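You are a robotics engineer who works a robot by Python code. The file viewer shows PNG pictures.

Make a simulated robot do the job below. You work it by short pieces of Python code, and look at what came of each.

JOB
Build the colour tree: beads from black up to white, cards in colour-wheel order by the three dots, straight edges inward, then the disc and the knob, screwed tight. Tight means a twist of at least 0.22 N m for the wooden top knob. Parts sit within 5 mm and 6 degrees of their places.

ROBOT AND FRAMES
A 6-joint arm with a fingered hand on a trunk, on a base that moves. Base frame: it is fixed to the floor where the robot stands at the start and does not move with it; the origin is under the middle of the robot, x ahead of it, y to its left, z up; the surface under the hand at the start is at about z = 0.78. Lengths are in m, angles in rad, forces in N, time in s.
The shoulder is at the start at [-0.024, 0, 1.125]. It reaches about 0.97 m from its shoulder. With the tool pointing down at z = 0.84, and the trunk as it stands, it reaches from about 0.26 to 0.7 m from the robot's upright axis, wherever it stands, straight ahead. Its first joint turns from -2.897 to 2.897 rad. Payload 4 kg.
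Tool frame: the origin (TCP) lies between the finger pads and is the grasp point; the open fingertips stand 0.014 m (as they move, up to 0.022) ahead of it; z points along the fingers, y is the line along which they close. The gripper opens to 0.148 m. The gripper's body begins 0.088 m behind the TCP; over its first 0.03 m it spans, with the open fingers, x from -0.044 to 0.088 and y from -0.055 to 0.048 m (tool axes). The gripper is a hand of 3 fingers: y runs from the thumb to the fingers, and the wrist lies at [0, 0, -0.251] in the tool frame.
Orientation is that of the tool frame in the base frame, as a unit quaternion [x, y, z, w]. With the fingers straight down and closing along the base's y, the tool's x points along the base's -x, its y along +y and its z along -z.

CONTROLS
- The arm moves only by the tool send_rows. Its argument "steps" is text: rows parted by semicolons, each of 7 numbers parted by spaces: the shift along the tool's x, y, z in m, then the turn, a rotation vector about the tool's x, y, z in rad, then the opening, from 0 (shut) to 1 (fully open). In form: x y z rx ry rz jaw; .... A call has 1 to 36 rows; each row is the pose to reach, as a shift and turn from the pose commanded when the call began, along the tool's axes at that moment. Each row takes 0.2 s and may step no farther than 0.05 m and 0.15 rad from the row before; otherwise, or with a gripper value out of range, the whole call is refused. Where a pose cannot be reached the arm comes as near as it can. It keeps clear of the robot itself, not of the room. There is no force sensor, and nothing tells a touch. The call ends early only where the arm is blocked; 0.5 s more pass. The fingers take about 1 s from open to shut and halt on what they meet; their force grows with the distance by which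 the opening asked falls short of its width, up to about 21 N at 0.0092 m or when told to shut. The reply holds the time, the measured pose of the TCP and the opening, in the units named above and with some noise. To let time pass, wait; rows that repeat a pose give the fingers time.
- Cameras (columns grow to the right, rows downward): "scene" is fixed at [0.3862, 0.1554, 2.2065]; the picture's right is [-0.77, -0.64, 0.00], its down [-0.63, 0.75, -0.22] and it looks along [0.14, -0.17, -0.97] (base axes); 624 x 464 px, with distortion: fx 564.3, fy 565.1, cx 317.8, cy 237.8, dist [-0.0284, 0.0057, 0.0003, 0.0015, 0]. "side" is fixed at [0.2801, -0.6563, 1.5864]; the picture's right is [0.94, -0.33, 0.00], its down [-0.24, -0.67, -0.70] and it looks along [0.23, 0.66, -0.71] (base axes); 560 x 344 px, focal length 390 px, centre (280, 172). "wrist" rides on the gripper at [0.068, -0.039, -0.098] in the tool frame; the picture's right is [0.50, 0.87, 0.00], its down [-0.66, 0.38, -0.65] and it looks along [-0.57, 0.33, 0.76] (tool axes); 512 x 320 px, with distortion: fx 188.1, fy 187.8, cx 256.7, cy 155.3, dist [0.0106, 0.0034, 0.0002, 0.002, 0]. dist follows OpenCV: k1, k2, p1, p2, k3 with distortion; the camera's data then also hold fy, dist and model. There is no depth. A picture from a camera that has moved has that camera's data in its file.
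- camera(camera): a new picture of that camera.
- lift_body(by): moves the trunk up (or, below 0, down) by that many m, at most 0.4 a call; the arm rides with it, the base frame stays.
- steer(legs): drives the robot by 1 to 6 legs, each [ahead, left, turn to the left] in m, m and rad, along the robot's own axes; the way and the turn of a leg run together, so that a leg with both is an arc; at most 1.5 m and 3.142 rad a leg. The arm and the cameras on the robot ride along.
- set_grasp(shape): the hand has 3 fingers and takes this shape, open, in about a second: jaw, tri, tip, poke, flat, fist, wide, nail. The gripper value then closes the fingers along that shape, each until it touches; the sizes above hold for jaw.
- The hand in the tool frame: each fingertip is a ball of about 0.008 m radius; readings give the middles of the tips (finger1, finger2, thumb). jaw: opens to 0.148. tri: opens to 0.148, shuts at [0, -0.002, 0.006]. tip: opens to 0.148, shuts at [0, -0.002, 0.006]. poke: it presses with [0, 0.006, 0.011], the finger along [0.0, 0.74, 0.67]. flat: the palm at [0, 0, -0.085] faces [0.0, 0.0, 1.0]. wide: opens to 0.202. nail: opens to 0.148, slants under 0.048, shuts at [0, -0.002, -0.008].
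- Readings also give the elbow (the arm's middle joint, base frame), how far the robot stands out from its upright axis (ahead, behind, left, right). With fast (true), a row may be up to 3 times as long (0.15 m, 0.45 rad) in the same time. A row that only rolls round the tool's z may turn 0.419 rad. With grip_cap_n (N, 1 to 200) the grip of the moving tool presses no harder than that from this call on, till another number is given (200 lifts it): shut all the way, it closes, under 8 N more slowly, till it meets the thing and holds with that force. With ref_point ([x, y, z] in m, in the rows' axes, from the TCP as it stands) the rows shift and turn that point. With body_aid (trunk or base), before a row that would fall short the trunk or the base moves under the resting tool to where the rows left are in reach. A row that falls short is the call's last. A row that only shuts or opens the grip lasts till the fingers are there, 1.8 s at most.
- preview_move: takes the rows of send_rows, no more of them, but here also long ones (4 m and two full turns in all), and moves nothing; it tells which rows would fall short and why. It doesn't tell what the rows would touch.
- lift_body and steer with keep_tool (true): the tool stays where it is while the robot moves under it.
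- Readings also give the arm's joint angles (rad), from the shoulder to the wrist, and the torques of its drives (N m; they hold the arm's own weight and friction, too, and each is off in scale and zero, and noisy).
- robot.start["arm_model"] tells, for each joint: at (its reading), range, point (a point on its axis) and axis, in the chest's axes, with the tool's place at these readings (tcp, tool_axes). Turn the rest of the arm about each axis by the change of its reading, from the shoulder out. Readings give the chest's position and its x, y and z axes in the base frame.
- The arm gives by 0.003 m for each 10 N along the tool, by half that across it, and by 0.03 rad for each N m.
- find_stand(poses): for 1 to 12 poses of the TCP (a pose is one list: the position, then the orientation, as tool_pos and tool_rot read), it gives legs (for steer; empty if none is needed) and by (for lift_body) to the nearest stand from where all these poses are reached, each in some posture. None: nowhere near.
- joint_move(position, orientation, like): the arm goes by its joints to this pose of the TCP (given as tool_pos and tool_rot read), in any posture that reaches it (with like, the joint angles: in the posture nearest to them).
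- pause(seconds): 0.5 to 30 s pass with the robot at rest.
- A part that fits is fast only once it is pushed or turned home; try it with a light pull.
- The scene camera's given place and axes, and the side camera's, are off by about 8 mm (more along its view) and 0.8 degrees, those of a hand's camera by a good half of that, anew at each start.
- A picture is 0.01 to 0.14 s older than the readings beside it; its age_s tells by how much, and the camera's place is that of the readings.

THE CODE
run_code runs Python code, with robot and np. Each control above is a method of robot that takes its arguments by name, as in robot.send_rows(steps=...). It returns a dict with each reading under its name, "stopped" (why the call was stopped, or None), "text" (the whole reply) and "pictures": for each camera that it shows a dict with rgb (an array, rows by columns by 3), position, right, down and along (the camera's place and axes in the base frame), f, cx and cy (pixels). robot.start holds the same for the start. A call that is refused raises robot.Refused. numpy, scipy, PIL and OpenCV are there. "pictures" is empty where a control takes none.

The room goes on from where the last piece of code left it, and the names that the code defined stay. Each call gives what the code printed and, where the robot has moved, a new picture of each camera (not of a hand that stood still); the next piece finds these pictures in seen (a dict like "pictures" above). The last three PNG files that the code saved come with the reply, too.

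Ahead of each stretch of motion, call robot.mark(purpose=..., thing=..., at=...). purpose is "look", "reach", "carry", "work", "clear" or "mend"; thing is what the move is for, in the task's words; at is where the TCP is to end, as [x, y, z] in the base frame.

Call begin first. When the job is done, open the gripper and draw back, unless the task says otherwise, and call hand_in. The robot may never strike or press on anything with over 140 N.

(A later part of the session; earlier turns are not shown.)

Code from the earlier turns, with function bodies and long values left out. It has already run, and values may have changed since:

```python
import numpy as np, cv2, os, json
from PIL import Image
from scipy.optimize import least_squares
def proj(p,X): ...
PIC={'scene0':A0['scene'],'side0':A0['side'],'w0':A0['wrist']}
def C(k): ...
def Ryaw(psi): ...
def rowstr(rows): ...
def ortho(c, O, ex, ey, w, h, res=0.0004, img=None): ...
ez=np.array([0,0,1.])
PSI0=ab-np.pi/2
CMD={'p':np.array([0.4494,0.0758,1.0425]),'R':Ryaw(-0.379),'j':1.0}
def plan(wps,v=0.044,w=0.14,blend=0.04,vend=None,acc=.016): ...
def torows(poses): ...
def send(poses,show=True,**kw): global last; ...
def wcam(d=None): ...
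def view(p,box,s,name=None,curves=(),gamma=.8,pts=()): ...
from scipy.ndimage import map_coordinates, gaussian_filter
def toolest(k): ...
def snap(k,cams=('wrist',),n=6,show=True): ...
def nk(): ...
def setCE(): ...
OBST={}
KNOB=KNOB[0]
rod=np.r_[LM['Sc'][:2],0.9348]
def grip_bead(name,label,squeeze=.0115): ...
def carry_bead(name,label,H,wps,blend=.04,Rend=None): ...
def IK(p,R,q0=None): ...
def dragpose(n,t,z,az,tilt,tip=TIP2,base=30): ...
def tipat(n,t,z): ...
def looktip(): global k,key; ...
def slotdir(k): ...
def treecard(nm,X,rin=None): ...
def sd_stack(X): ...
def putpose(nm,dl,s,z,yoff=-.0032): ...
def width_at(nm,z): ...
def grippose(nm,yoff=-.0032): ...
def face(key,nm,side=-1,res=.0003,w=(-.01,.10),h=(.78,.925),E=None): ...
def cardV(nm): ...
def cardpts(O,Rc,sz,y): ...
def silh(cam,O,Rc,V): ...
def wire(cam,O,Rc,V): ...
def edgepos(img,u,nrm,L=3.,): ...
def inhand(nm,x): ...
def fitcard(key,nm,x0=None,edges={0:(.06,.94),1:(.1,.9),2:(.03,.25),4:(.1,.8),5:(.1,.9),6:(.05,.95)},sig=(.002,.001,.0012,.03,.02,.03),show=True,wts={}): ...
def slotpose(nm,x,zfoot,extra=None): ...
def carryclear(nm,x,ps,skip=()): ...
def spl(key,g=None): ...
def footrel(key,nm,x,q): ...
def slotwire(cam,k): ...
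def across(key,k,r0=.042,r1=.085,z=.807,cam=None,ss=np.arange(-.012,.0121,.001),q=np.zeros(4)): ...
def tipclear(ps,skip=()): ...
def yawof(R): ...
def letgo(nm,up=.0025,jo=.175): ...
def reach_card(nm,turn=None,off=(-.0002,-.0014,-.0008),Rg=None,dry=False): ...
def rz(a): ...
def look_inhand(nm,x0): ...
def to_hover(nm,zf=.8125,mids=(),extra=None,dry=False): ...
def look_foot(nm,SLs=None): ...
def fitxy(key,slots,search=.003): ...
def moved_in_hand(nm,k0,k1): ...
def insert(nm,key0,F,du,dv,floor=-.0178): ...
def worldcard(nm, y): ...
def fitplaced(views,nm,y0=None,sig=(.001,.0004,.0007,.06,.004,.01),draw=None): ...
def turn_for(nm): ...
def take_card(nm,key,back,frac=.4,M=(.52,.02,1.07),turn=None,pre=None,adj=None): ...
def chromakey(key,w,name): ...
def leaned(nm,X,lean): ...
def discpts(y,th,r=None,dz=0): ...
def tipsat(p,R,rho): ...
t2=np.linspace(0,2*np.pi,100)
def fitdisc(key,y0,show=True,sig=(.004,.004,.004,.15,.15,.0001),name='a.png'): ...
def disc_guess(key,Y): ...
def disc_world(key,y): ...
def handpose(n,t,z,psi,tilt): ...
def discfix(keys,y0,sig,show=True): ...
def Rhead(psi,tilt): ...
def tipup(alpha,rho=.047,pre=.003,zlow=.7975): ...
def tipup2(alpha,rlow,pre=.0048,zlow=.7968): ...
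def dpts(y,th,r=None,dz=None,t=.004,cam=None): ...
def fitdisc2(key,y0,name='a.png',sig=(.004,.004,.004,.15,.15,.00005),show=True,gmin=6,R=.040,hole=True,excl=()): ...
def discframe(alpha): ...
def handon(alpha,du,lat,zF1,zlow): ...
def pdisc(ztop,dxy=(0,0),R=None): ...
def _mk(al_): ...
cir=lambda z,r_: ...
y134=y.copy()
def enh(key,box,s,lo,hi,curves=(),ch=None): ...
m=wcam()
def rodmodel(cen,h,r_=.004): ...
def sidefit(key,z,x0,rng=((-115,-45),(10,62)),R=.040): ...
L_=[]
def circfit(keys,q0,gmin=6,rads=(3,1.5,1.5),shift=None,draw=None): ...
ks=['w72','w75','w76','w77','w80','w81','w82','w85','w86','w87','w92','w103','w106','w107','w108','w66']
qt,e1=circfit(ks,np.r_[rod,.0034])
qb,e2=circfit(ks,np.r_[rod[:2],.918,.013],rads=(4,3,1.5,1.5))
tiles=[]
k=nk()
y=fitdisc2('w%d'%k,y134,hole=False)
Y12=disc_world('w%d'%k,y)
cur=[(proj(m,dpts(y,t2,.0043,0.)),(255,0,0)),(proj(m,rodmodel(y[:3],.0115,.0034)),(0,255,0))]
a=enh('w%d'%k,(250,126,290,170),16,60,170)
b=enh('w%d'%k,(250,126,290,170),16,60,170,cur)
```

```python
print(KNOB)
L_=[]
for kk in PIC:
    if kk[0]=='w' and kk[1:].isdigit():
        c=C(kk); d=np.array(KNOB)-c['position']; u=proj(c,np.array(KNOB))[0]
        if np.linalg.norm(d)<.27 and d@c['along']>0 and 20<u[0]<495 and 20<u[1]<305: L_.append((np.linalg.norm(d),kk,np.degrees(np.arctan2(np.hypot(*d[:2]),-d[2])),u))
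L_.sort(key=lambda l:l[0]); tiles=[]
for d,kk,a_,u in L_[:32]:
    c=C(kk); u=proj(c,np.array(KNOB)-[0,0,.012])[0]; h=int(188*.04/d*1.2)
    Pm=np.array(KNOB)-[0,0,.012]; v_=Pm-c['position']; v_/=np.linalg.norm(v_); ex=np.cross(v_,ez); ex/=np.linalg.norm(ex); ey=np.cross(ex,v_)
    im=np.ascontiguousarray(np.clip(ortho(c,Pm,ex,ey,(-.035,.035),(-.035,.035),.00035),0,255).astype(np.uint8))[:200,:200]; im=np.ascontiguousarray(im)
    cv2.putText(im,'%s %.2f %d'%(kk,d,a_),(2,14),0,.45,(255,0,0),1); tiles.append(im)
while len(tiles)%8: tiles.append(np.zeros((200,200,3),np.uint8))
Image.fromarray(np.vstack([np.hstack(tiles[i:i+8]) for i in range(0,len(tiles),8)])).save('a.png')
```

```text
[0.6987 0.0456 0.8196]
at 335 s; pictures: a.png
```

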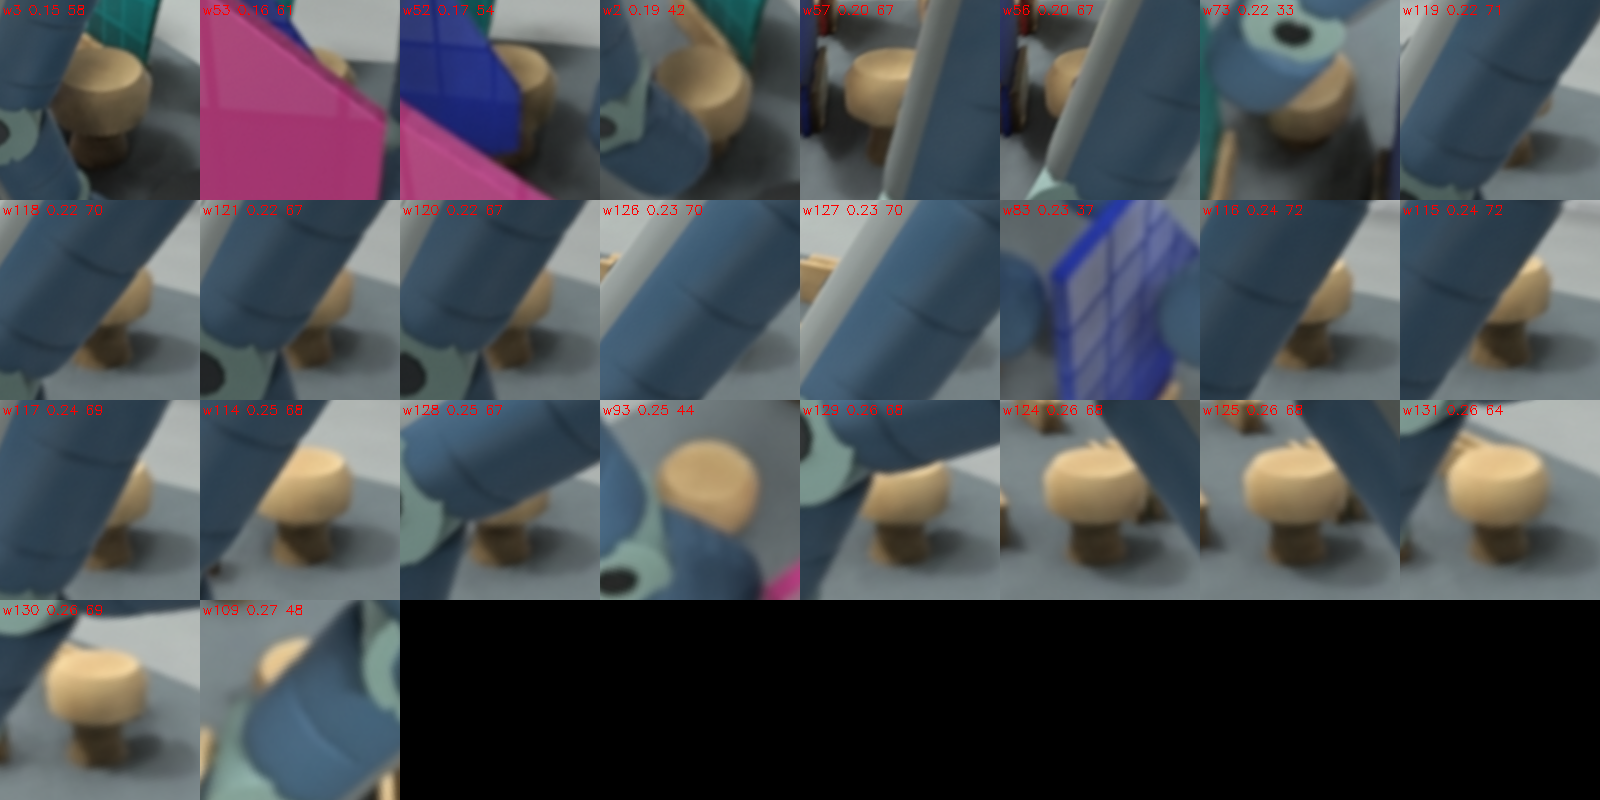

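```python
def face(kk,Pm,h=.032,res=.000135):
    c=C(kk); v_=Pm-c['position']; v_/=np.linalg.norm(v_); ex=np.cross(v_,ez); ex/=np.linalg.norm(ex); ey=np.cross(ex,v_)
    im=np.clip(ortho(c,Pm,ex,ey,(-h,h),(-h,h),res),0,255); im=np.ascontiguousarray((255*(im/255)**.7).astype(np.uint8)); n=int(2*h/res); im=np.ascontiguousarray(im[:n,:n])
    def to(X):
        d=np.atleast_2d(X)-c['position']; s=((Pm-c['position'])@v_)/(d@v_); Q=c['position']+d*s[:,None]-Pm; return np.c_[(Q@ex+h)/res,(h-Q@ey)/res]
    cv2.putText(im,kk,(2,14),0,.5,(255,0,0),1); return im,to
Pm=np.array(KNOB)-[0,0,.015]
ks=['w3','w114','w125','w130','w131','side135']
T_=[face(kk,Pm)[0] for kk in ks]
Image.fromarray(np.vstack([np.hstack(T_[:3]),np.hstack(T_[3:])])).save('a.png')
view(PIC['scene132'],(230,150,265,185),24,'b.png',[],1)
```

```text
at 335 s; pictures: a.png, b.png
```

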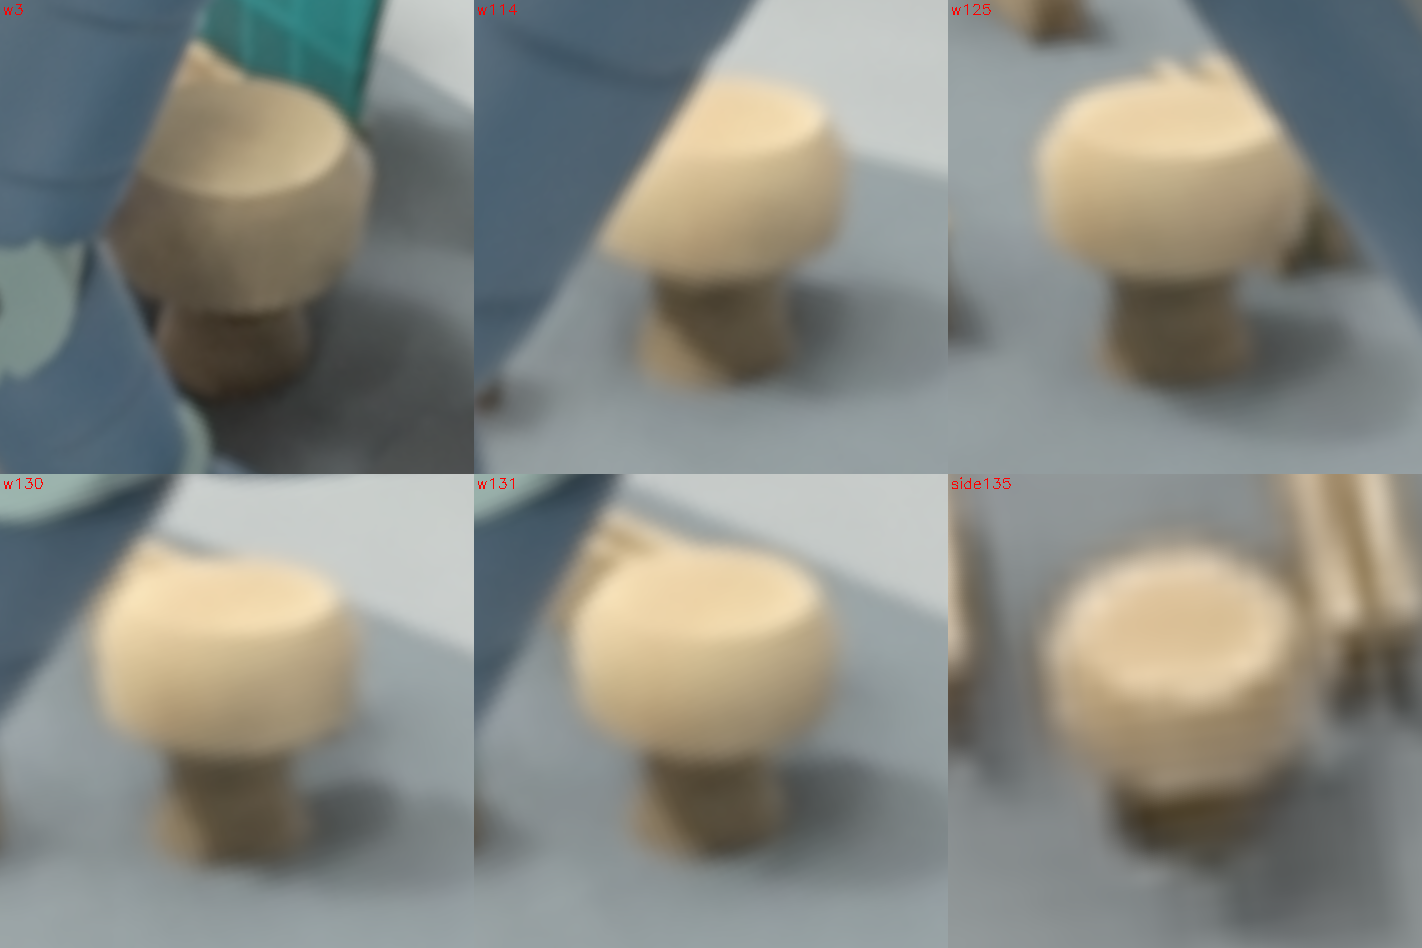

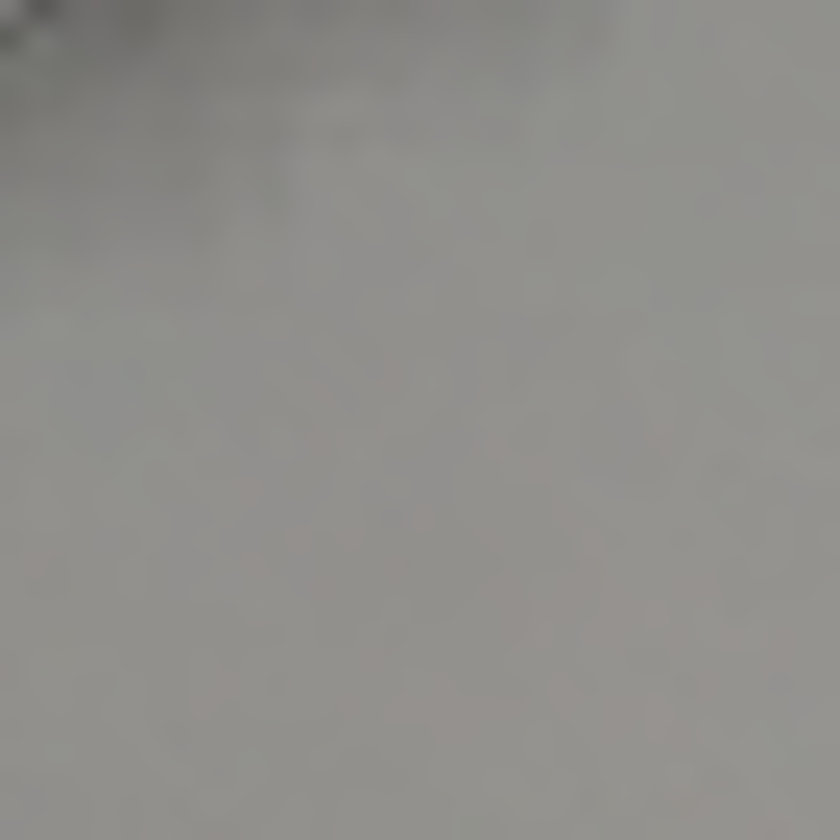

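```python
def lathe_sil(cam,base,axis,prof,n=48):
    """silhouette points of a body of revolution (convex hull of the rings), in pixels"""
    axis=axis/np.linalg.norm(axis); e1=np.cross(axis,[1,0,0]); e1/=np.linalg.norm(e1); e2=np.cross(axis,e1); th=np.linspace(0,2*np.pi,n,endpoint=False)
    return [base+h*axis+r_*(np.outer(np.cos(th),e1)+np.outer(np.sin(th),e2)) for r_,h in prof]
qk,e=circfit(['w3','w114','w125','w130','w131','w93','w2','side135'],np.r_[KNOB,.0147],gmin=4,rads=(2,1.5,1.)); print(qk,e)
PROF=[(.0105,0),(.0105,.003),(.0085,.008),(.0085,.013),(.0167,.0165),(.018,.0275),(.0147,.033)]
T_=[]
for kk in ks:
    im,to=face(kk,Pm)
    for ring in lathe_sil(None,np.r_[qk[:2],qk[2]-.033],ez,[PROF[i] for i in(0,4,5,6)]):
        cv2.polylines(im,[(to(ring)*16).round().astype(np.int32)],True,(255,0,0),1,cv2.LINE_AA,4)
    T_.append(im)
Image.fromarray(np.vstack([np.hstack(T_[:3]),np.hstack(T_[3:])])).save('a.png')
```

```text
[0.6966 0.0451 0.8226 0.0144] 0.28712062993602155
at 335 s; pictures: a.png
```

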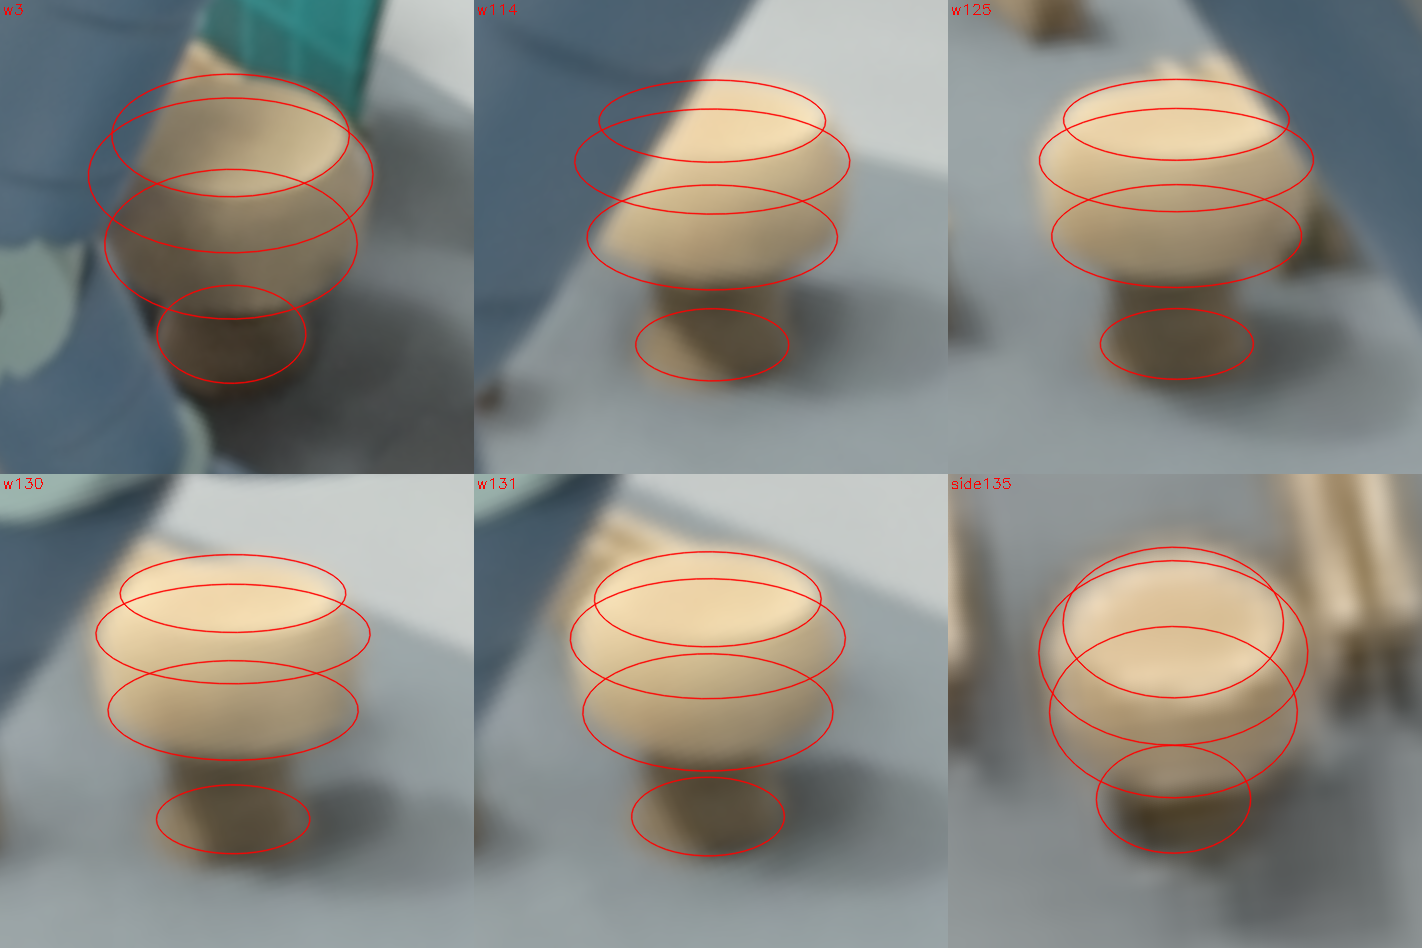

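```python
KN0=np.r_[qk[:2],.8226]
RK=Ryaw(PSI0+np.radians(-60)); gK=np.r_[KN0[:2],.8205]; hK=gK+[0.0005,0.0007,.03]
p0=CMD['p'].copy(); jK=.056/.148
ps=plan([(p0+[0,0,.05],None,None,.018),(np.r_[p0[:2]+[.13,.072],.975],Ryaw(PSI0+np.radians(-41)),.6),(hK+[-.02,-.011,.04],RK,jK),(hK,RK,jK,.015)],blend=[.022,.06,.03])
print(len(ps),tipclear(ps,skip=('disc',)))
for p,R,j in ps: print(p.round(4),round(j,2))
print(robot.preview_move(steps=rowstr(torows(ps)))['text'])
print(tipclear([(gK,RK,jK)],skip=('disc',)), list(OBST))
```

```text
18 [(11.2, 'tree_purple', 0), (14.4, 'tree_teal', 0), (16.2, 'tree_yellow', 0), (20.1, 'knob', 17)]
[ 0.2963 -0.1822  0.9427] 0.76
[ 0.2965 -0.1821  0.9599] 0.76
[ 0.3011 -0.1796  0.9719] 0.76
[ 0.3186 -0.1699  0.9771] 0.73
[ 0.3531 -0.1508  0.9764] 0.69
[ 0.3903 -0.1302  0.9753] 0.64
[ 0.4268 -0.1096  0.9709] 0.6
[ 0.4627 -0.0892  0.9624] 0.57
[ 0.4981 -0.0687  0.9508] 0.54
[ 0.5334 -0.0483  0.9389] 0.51
[ 0.5688 -0.0278  0.927 ] 0.47
[ 0.6041 -0.0074  0.9151] 0.44
[0.6392 0.0129 0.9033] 0.41
[0.6652 0.0279 0.8928] 0.39
[0.6771 0.0347 0.8832] 0.38
[0.6851 0.0392 0.8731] 0.38
[0.6918 0.0429 0.8611] 0.38
[0.6971 0.0458 0.8505] 0.38
every row is in reach
fingertips at the last pose, as now bent (base frame): [[0.722, 0.104, 0.845], [0.735, -0.007, 0.846], [0.633, 0.037, 0.845]]
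[(6.3, 'knob', 0), (15.6, 'rack_teal', 0), (17.6, 'board', 0), (19.9, 'rack_blue', 0)] ['rack_orange', 'rack_lime', 'rack_pink', 'rack_blue', 'rack_teal', 'rack_lblue', 'rack_purple', 'rack_green', 'rack_red', 'rack_yellow', 'peg0', 'peg1', 'peg2', 'peg3', 'peg4', 'peg5', 'peg6', 'peg7', 'tan', 'knob', 'disc', 'board']
at 335 s; pictures: scene, wrist, side
```

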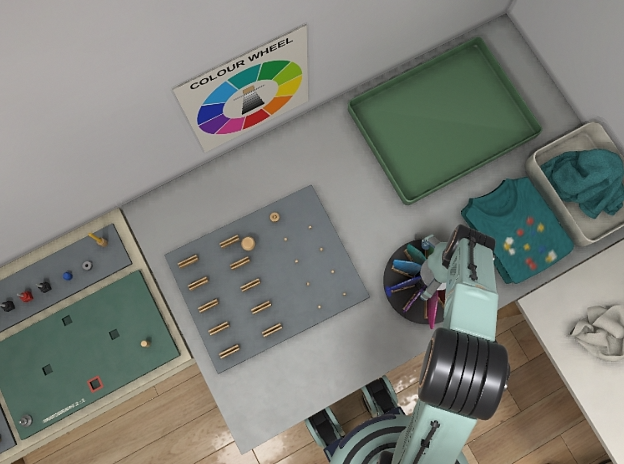

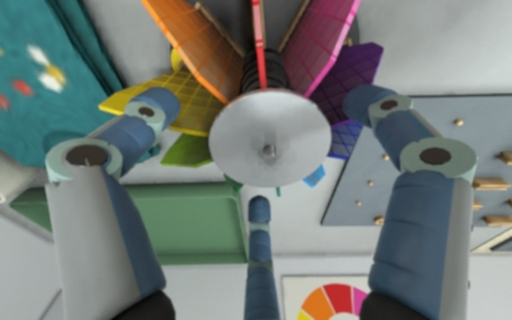

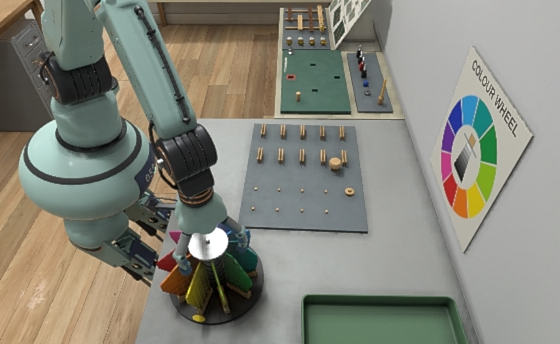

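```python
robot.mark(purpose='reach',thing='knob',at=[float(v) for v in gK])
r=send(ps)
k=nk(); snap(k,('wrist','side','scene'),n=10)
q1_,e=circfit(['w%d'%k],np.r_[KN0,.0144],gmin=3,rads=(2,1.5,1.)); print(q1_,e)
PROF=[(.0105,0),(.0105,.003),(.0085,.008),(.0085,.014),(.0165,.0185),(.018,.029),(.0144,.0346)]
c=C('w%d'%k); cur=[proj(c,np.vstack([g_,g_[:1]])) for g_ in lathe_sil(None,KN0-[0,0,.0346],ez,[PROF[i] for i in(0,4,5,6)])]
u=proj(c,KN0-[0,0,.012])[0]
Image.fromarray(np.hstack([view(PIC['w%d'%k],(u[0]-40,u[1]-40,int(u[0]-40)+80,int(u[1]-40)+80),9,None,cv_,.8) for cv_ in([],cur)])).save('a.png')
view(PIC['side%d'%k],(150,205,270,330),8,'b.png',[],.9)
view(PIC['scene%d'%k],(375,225,495,335),9,'c.png',[proj(C('scene%d'%k),cir(.9255,.04))],.9)
```

```text
t=339.5 rows=18 cmd [0.6971 0.0458 0.8505] read-cmd [-1.6  0.5  0.1] rot [1. 4. 4.]
   grip 0.0556 tips [[0.0318, 0.0182, 0.0058], [-0.0312, 0.0183, 0.0064], [0.0, -0.0361, 0.0057]] tq [-0.07, -22.17, 0.55, -6.07, 0.1, -0.14, -0.01] q [-0.073, 0.84, 0.0, 1.335, -0.01, 0.834, -0.414] trunk [-0.275, 0.042]
fused-cmd [-1.3  0.2 -0.3] [1.9 0.7 2. ]
[0.6456 0.1096 0.9427 0.0001] 0.24352424080337587
at 339 s; pictures: scene, wrist, side, a.png, b.png, c.png
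```

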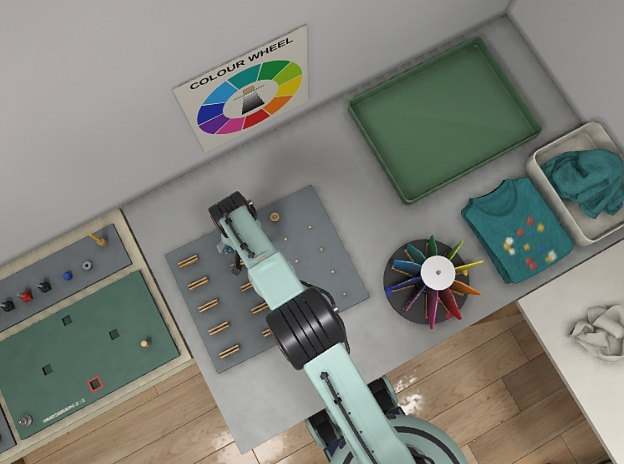

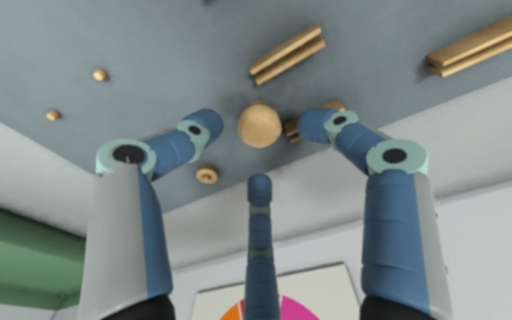

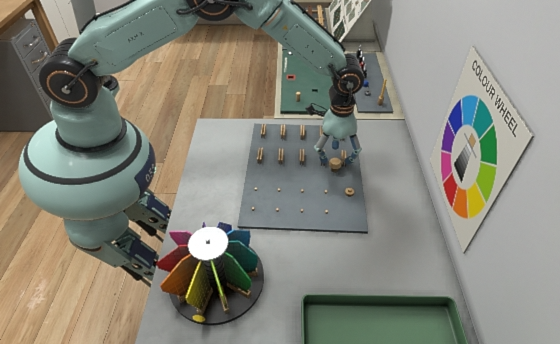

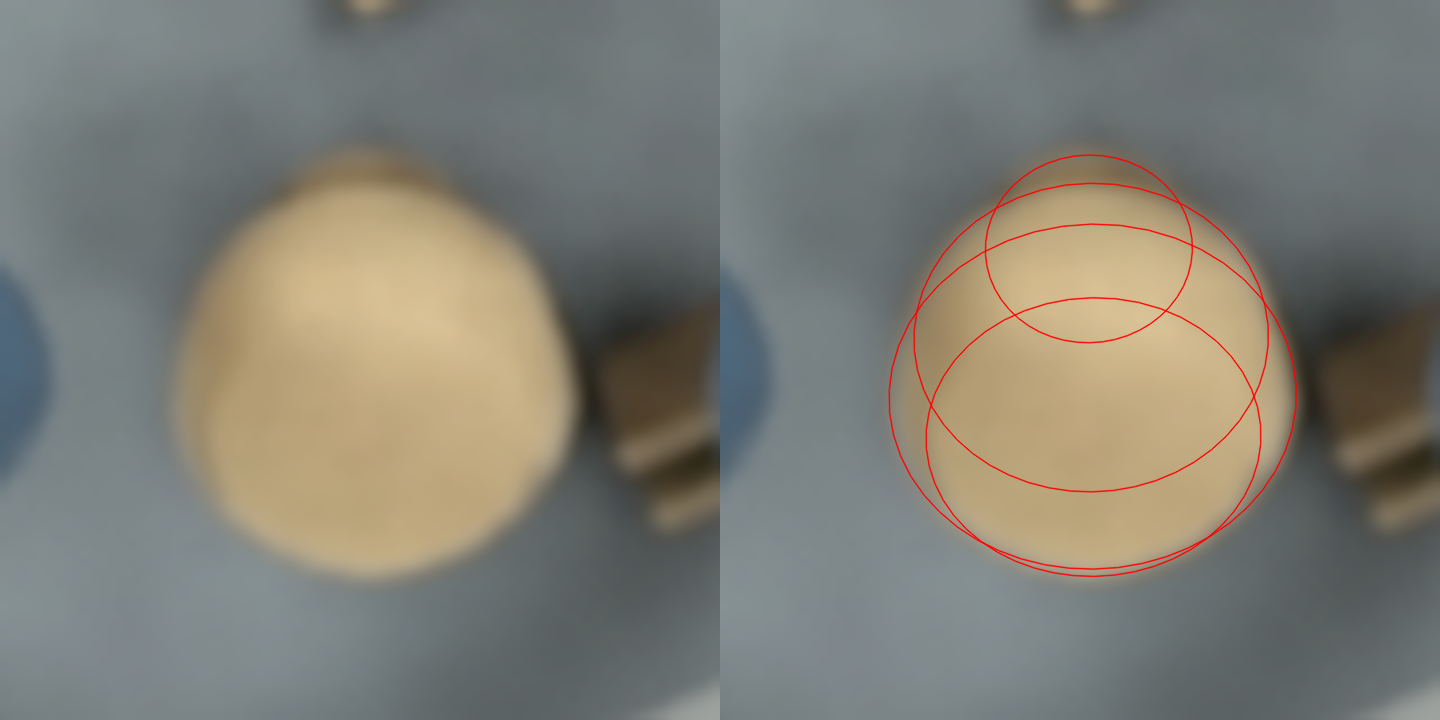

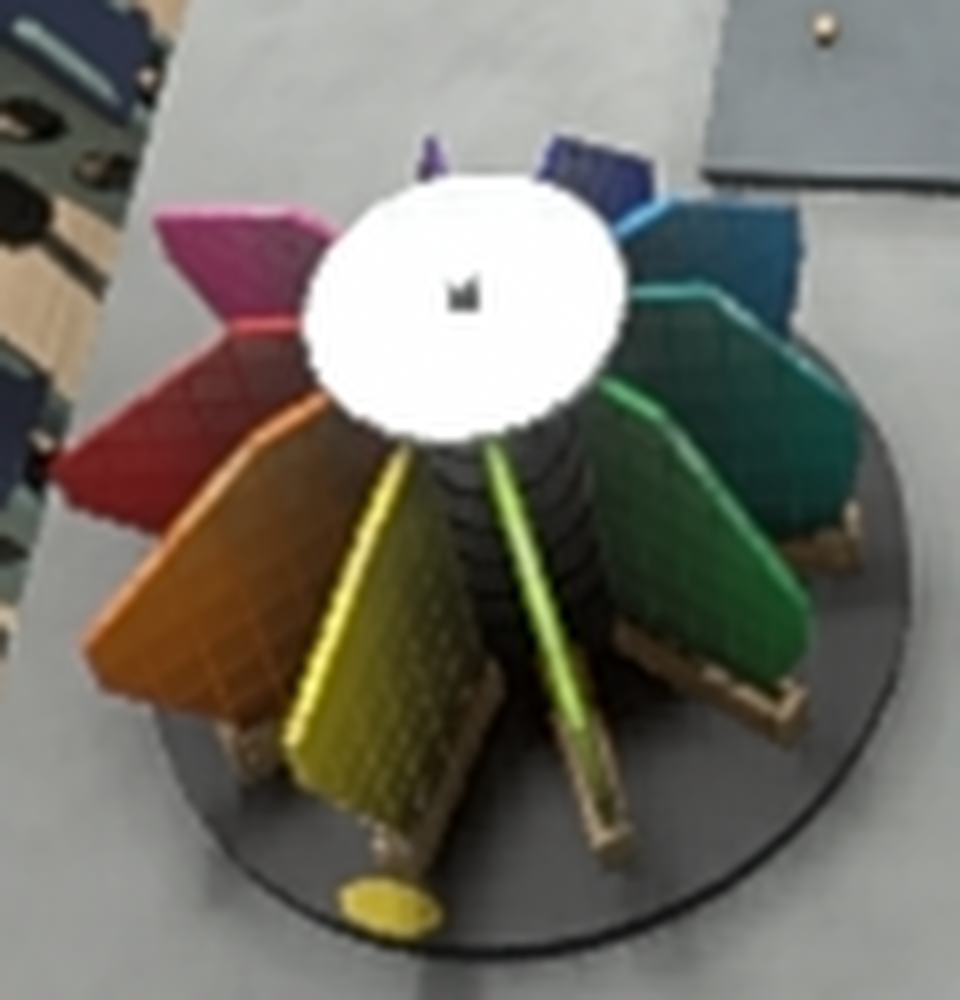

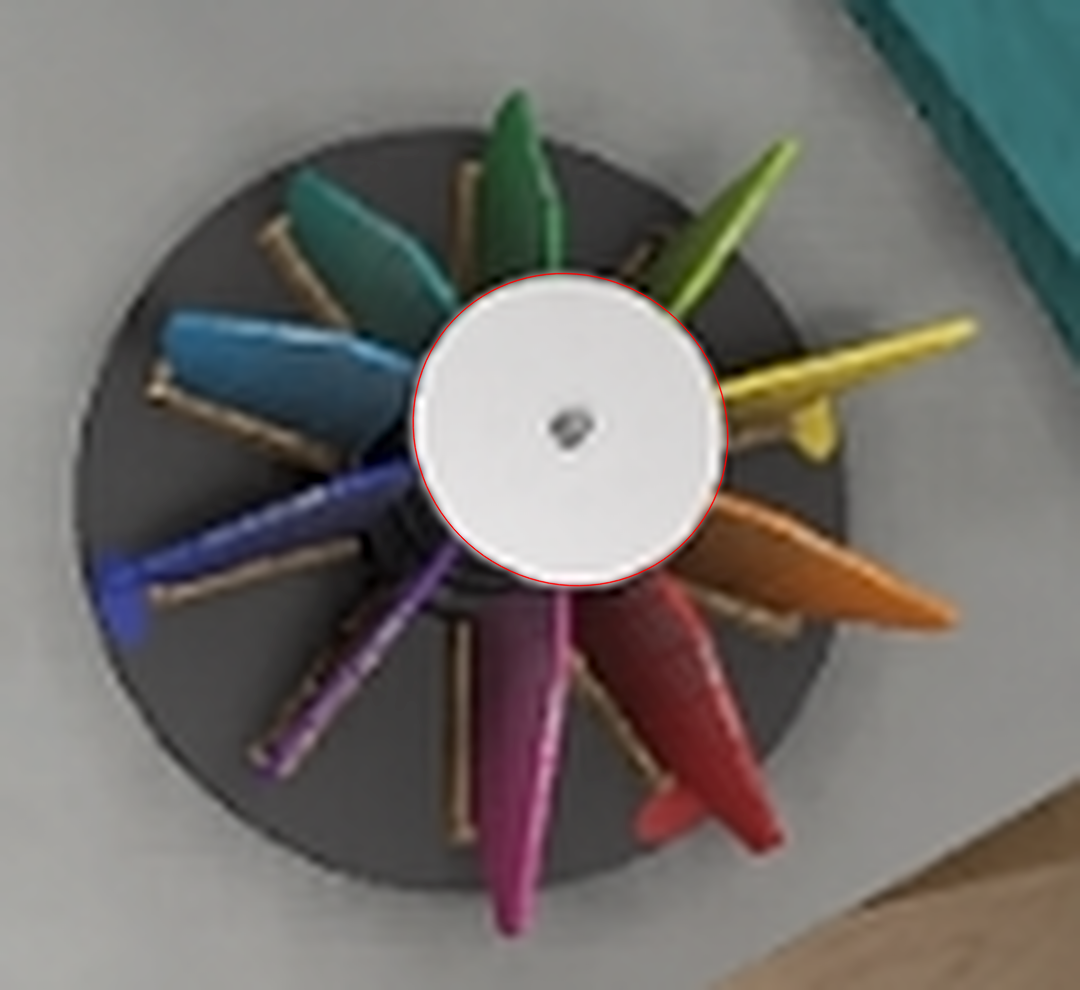

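```python
from scipy.spatial import ConvexHull
def knobrings(top,axis,prof=None):
    prof=prof or PROF; H=prof[-1][1]; axis=axis/np.linalg.norm(axis); return lathe_sil(None,top-H*axis,axis,prof,n=120)
def fitknob(key,cam,top0,ax0,sig=(.003,.003,.003,.1,.1),prof=None,name='a.png',foot=True,show=True,skipmask=None):
    """top centre and axis of the knob in the frame of cam, from its outline"""
    prof=prof or PROF; f=PIC[key]['f32']; tan=(f[...,0]-f[...,2])/(f.sum(2)+30)*300
    e1=np.cross(ax0,[1.,0,0]); e1/=np.linalg.norm(e1); e2=np.cross(ax0,e1); sig=np.array(sig); q=np.zeros(5)
    def pose(q): a=ax0+q[3]*e1+q[4]*e2; return top0+q[:3],a/np.linalg.norm(a)
    def uv(q):
        g=knobrings(*pose(q),prof); return proj(cam,np.vstack(g[4:])),proj(cam,np.vstack(g[:2]))
    an=np.linspace(0,2*np.pi,90,endpoint=False); Nn=np.c_[np.cos(an),np.sin(an)]; s=np.linspace(-3.5,3.5,71)
    for it in range(4):
        Hd,Ft=uv(q); S=[]; hull=ConvexHull(Hd).equations; fh=ConvexHull(Ft).equations
        for part,Pq in enumerate((Hd,Ft) if foot else (Hd,)):
            for n_ in Nn:
                u=Pq[np.argmax(Pq@n_)]
                if part==1 and (hull[:,:2]@u+hull[:,2]).max()<2.2: continue
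                if part==0 and (fh[:,:2]@(u+1.5*n_)+fh[:,2]).max()<1: continue
                co=[u[1]+s*n_[1],u[0]+s*n_[0]]; col=np.array([map_coordinates(f[...,i],co,order=3) for i in range(3)]).T; d=col[:,0]-col[:,2]
                out=col[-8:].mean(0); hi=d[:12].mean() if part==0 else d[10:25].mean(); lo=d[-8:].mean()
                if hi-lo<18 or lo>6 or lo<-19: continue
                i=np.argmax(d[5:]<(hi+lo)/2)+5
                if 5<i<66: S.append((part,n_,u+(s[i-1]+.1*(d[i-1]-(hi+lo)/2)/(d[i-1]-d[i]))*n_))
        Pp=np.array([a for a,_,_ in S]); N=np.array([a for _,a,_ in S]); U=np.array([a for _,_,a in S])
        def res(q):
            Hd,Ft=uv(q); return np.where(Pp==0,(Hd@N.T).max(0),(Ft@N.T).max(0))-(U*N).sum(1)
        q=least_squares(lambda q:np.r_[res(q)/.5,q/sig],q,loss='soft_l1',x_scale=sig).x
    top,ax=pose(q); rr_=res(q)
    if show: print(key,'top',(top*1e3).round(2),'axis',ax.round(4),'res head %.2f±%.2f (%d) foot %.2f (%d)'%(rr_[Pp==0].mean(),rr_[Pp==0].std(),(Pp==0).sum(),rr_[Pp==1].mean() if (Pp==1).any() else 0,(Pp==1).sum()))
    if name:
        g=knobrings(top,ax,prof); u=proj(cam,top-.012*ax)[0]
        view(PIC[key],(u[0]-45,u[1]-45,u[0]+45,u[1]+45),10,name,[proj(cam,np.vstack([g[i],g[i][:1]])) for i in(0,4,5,6)],.8,U)
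    return top,ax
t136,_=fitknob('w136',C('w136'),KN0,ez,sig=(.003,.003,.0002,1e-4,1e-4))
pt,Rt=toolest('w136'); d=(t136-pt)[:2]; print('knob-hand',d*1e3)
g=np.r_[CMD['p'][:2]+d,.8205]
send([(np.r_[CMD['p'][:2]+f_*d,CMD['p'][2]+h_*(g[2]-CMD['p'][2])],RK,jK) for f_,h_ in [(.8,.27),(1,.6),(1,.86),(1,1)]])
k=nk(); snap(k,('wrist',),n=10)
pt,Rt=toolest('w%d'%k)
t137,_=fitknob('w%d'%k,C('w%d'%k),t136,ez,sig=(.003,.003,.002,1e-4,1e-4),name='b.png'); print('knob in tool',(Rt.T@(t137-pt)*1e3).round(2))
```

```text
w136 top [696.62  45.18 822.02] axis [ 0. -0.  1.] res head 0.20±0.27 (71) foot -0.27 (15)
knob-hand [ 0.8899 -0.8619]
t=340.6 rows=4 cmd [0.698  0.045  0.8205] read-cmd [-1.3 -0.6 -0.2] rot [1. 1. 4.]
   grip 0.0556 tips [[0.0318, 0.0182, 0.0058], [-0.0312, 0.0183, 0.0064], [0.0, -0.0361, 0.0057]] tq [0.16, -22.55, 0.71, -5.79, 0.02, -0.18, 0.02] q [-0.072, 0.894, 0.0, 1.321, -0.01, 0.794, -0.415] trunk [-0.275, 0.042]
fused-cmd [-1.5 -0.4 -0.2] [ 2.2 -0.2  1.9]
w137 top [697.11  45.41 821.79] axis [ 0. -0.  1.] res head 0.19±0.44 (62) foot -0.35 (30)
knob in tool [ 0.8   0.74 -1.53]
at 341 s; pictures: scene, wrist, side, a.png, b.png
```

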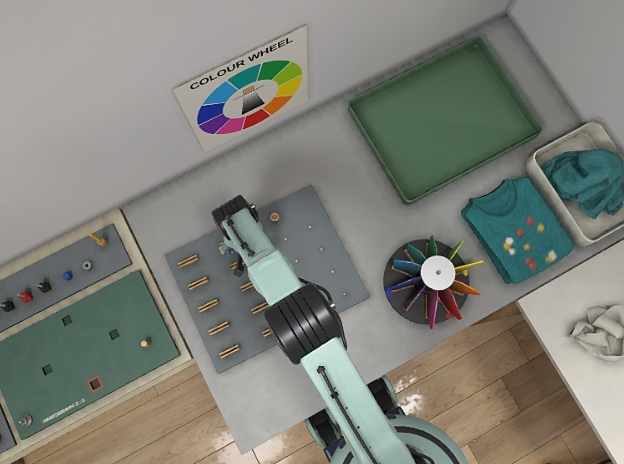

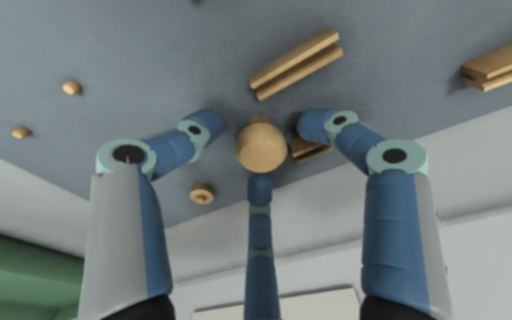

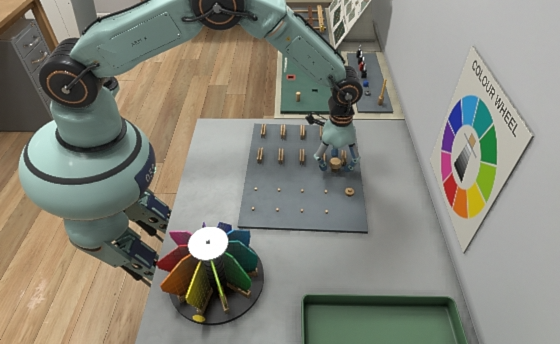

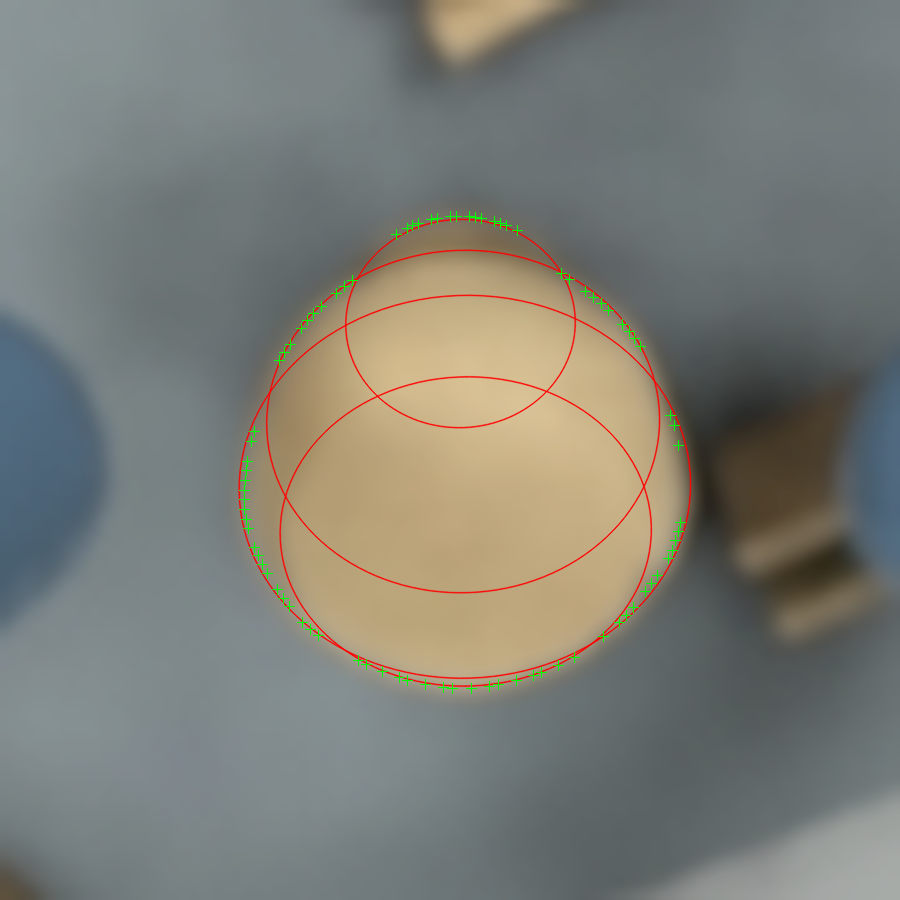

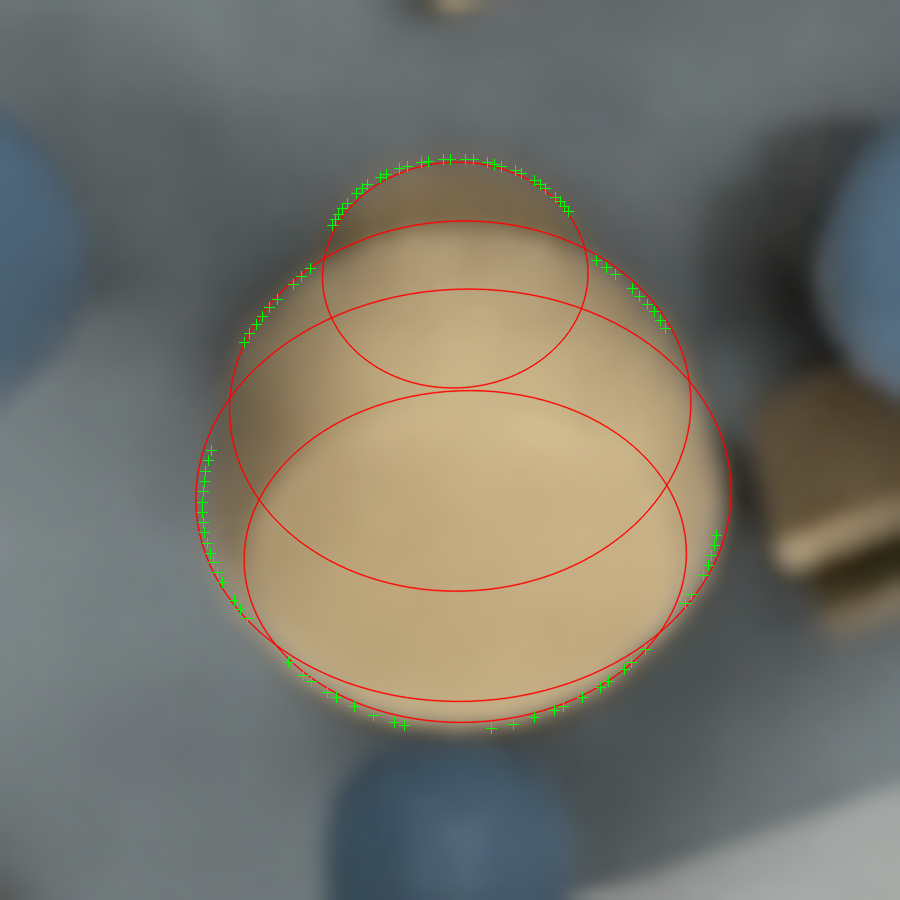

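```python
k0t=Rt.T@(t137-pt)
g=CMD['p']+RK@np.r_[k0t[:2]*.8,0]
robot.mark(purpose='reach',thing='knob',at=[float(v) for v in g])
r=send([(g,RK,.30),(g,RK,0.)],grip_cap_n=7.5)
k=nk(); snap(k,('wrist',),n=10)
m=wcam()
tk0,ak0=fitknob('w137',m,k0t,Rt.T@ez,sig=(.003,.003,.002,1e-4,1e-4),name=None)
tk,ak=fitknob('w%d'%k,m,tk0,ak0,sig=(.003,.003,.0005,.1,.1),name='a.png')
tp=np.array(r['fingertips']); print('rho',np.hypot(tp[:,0],tp[:,1]).round(4),tp[:,2])
```

```text
t=342.5 rows=2 cmd [0.6985 0.0457 0.8205] read-cmd [ 0.2 -0.9  1.1] rot [1. 1. 4.]
   grip 0.0305 tips [[0.02, 0.0112, 0.0047], [-0.0185, 0.0113, 0.0054], [0.0001, -0.0229, 0.0058]] tq [0.1, -22.03, 0.59, -6.24, 0.03, -0.1, 0.02] q [-0.072, 0.895, 0.0, 1.319, -0.01, 0.794, -0.415] trunk [-0.275, 0.042]
fused-cmd [-1. -1.  0.] [ 1.6 -1.2  2.2]
w137 top [ 0.74  0.76 -1.46] axis [ 0.0021  0.0004 -1.    ] res head 0.19±0.45 (64) foot -0.37 (29)
w138 top [-1.21  1.38 -1.  ] axis [-0.0503  0.0344 -0.9981] res head 0.07±0.36 (42) foot -0.02 (37)
rho [0.0229 0.0217 0.0229] [0.0047 0.0054 0.0058]
at 343 s; pictures: scene, wrist, side, a.png
```

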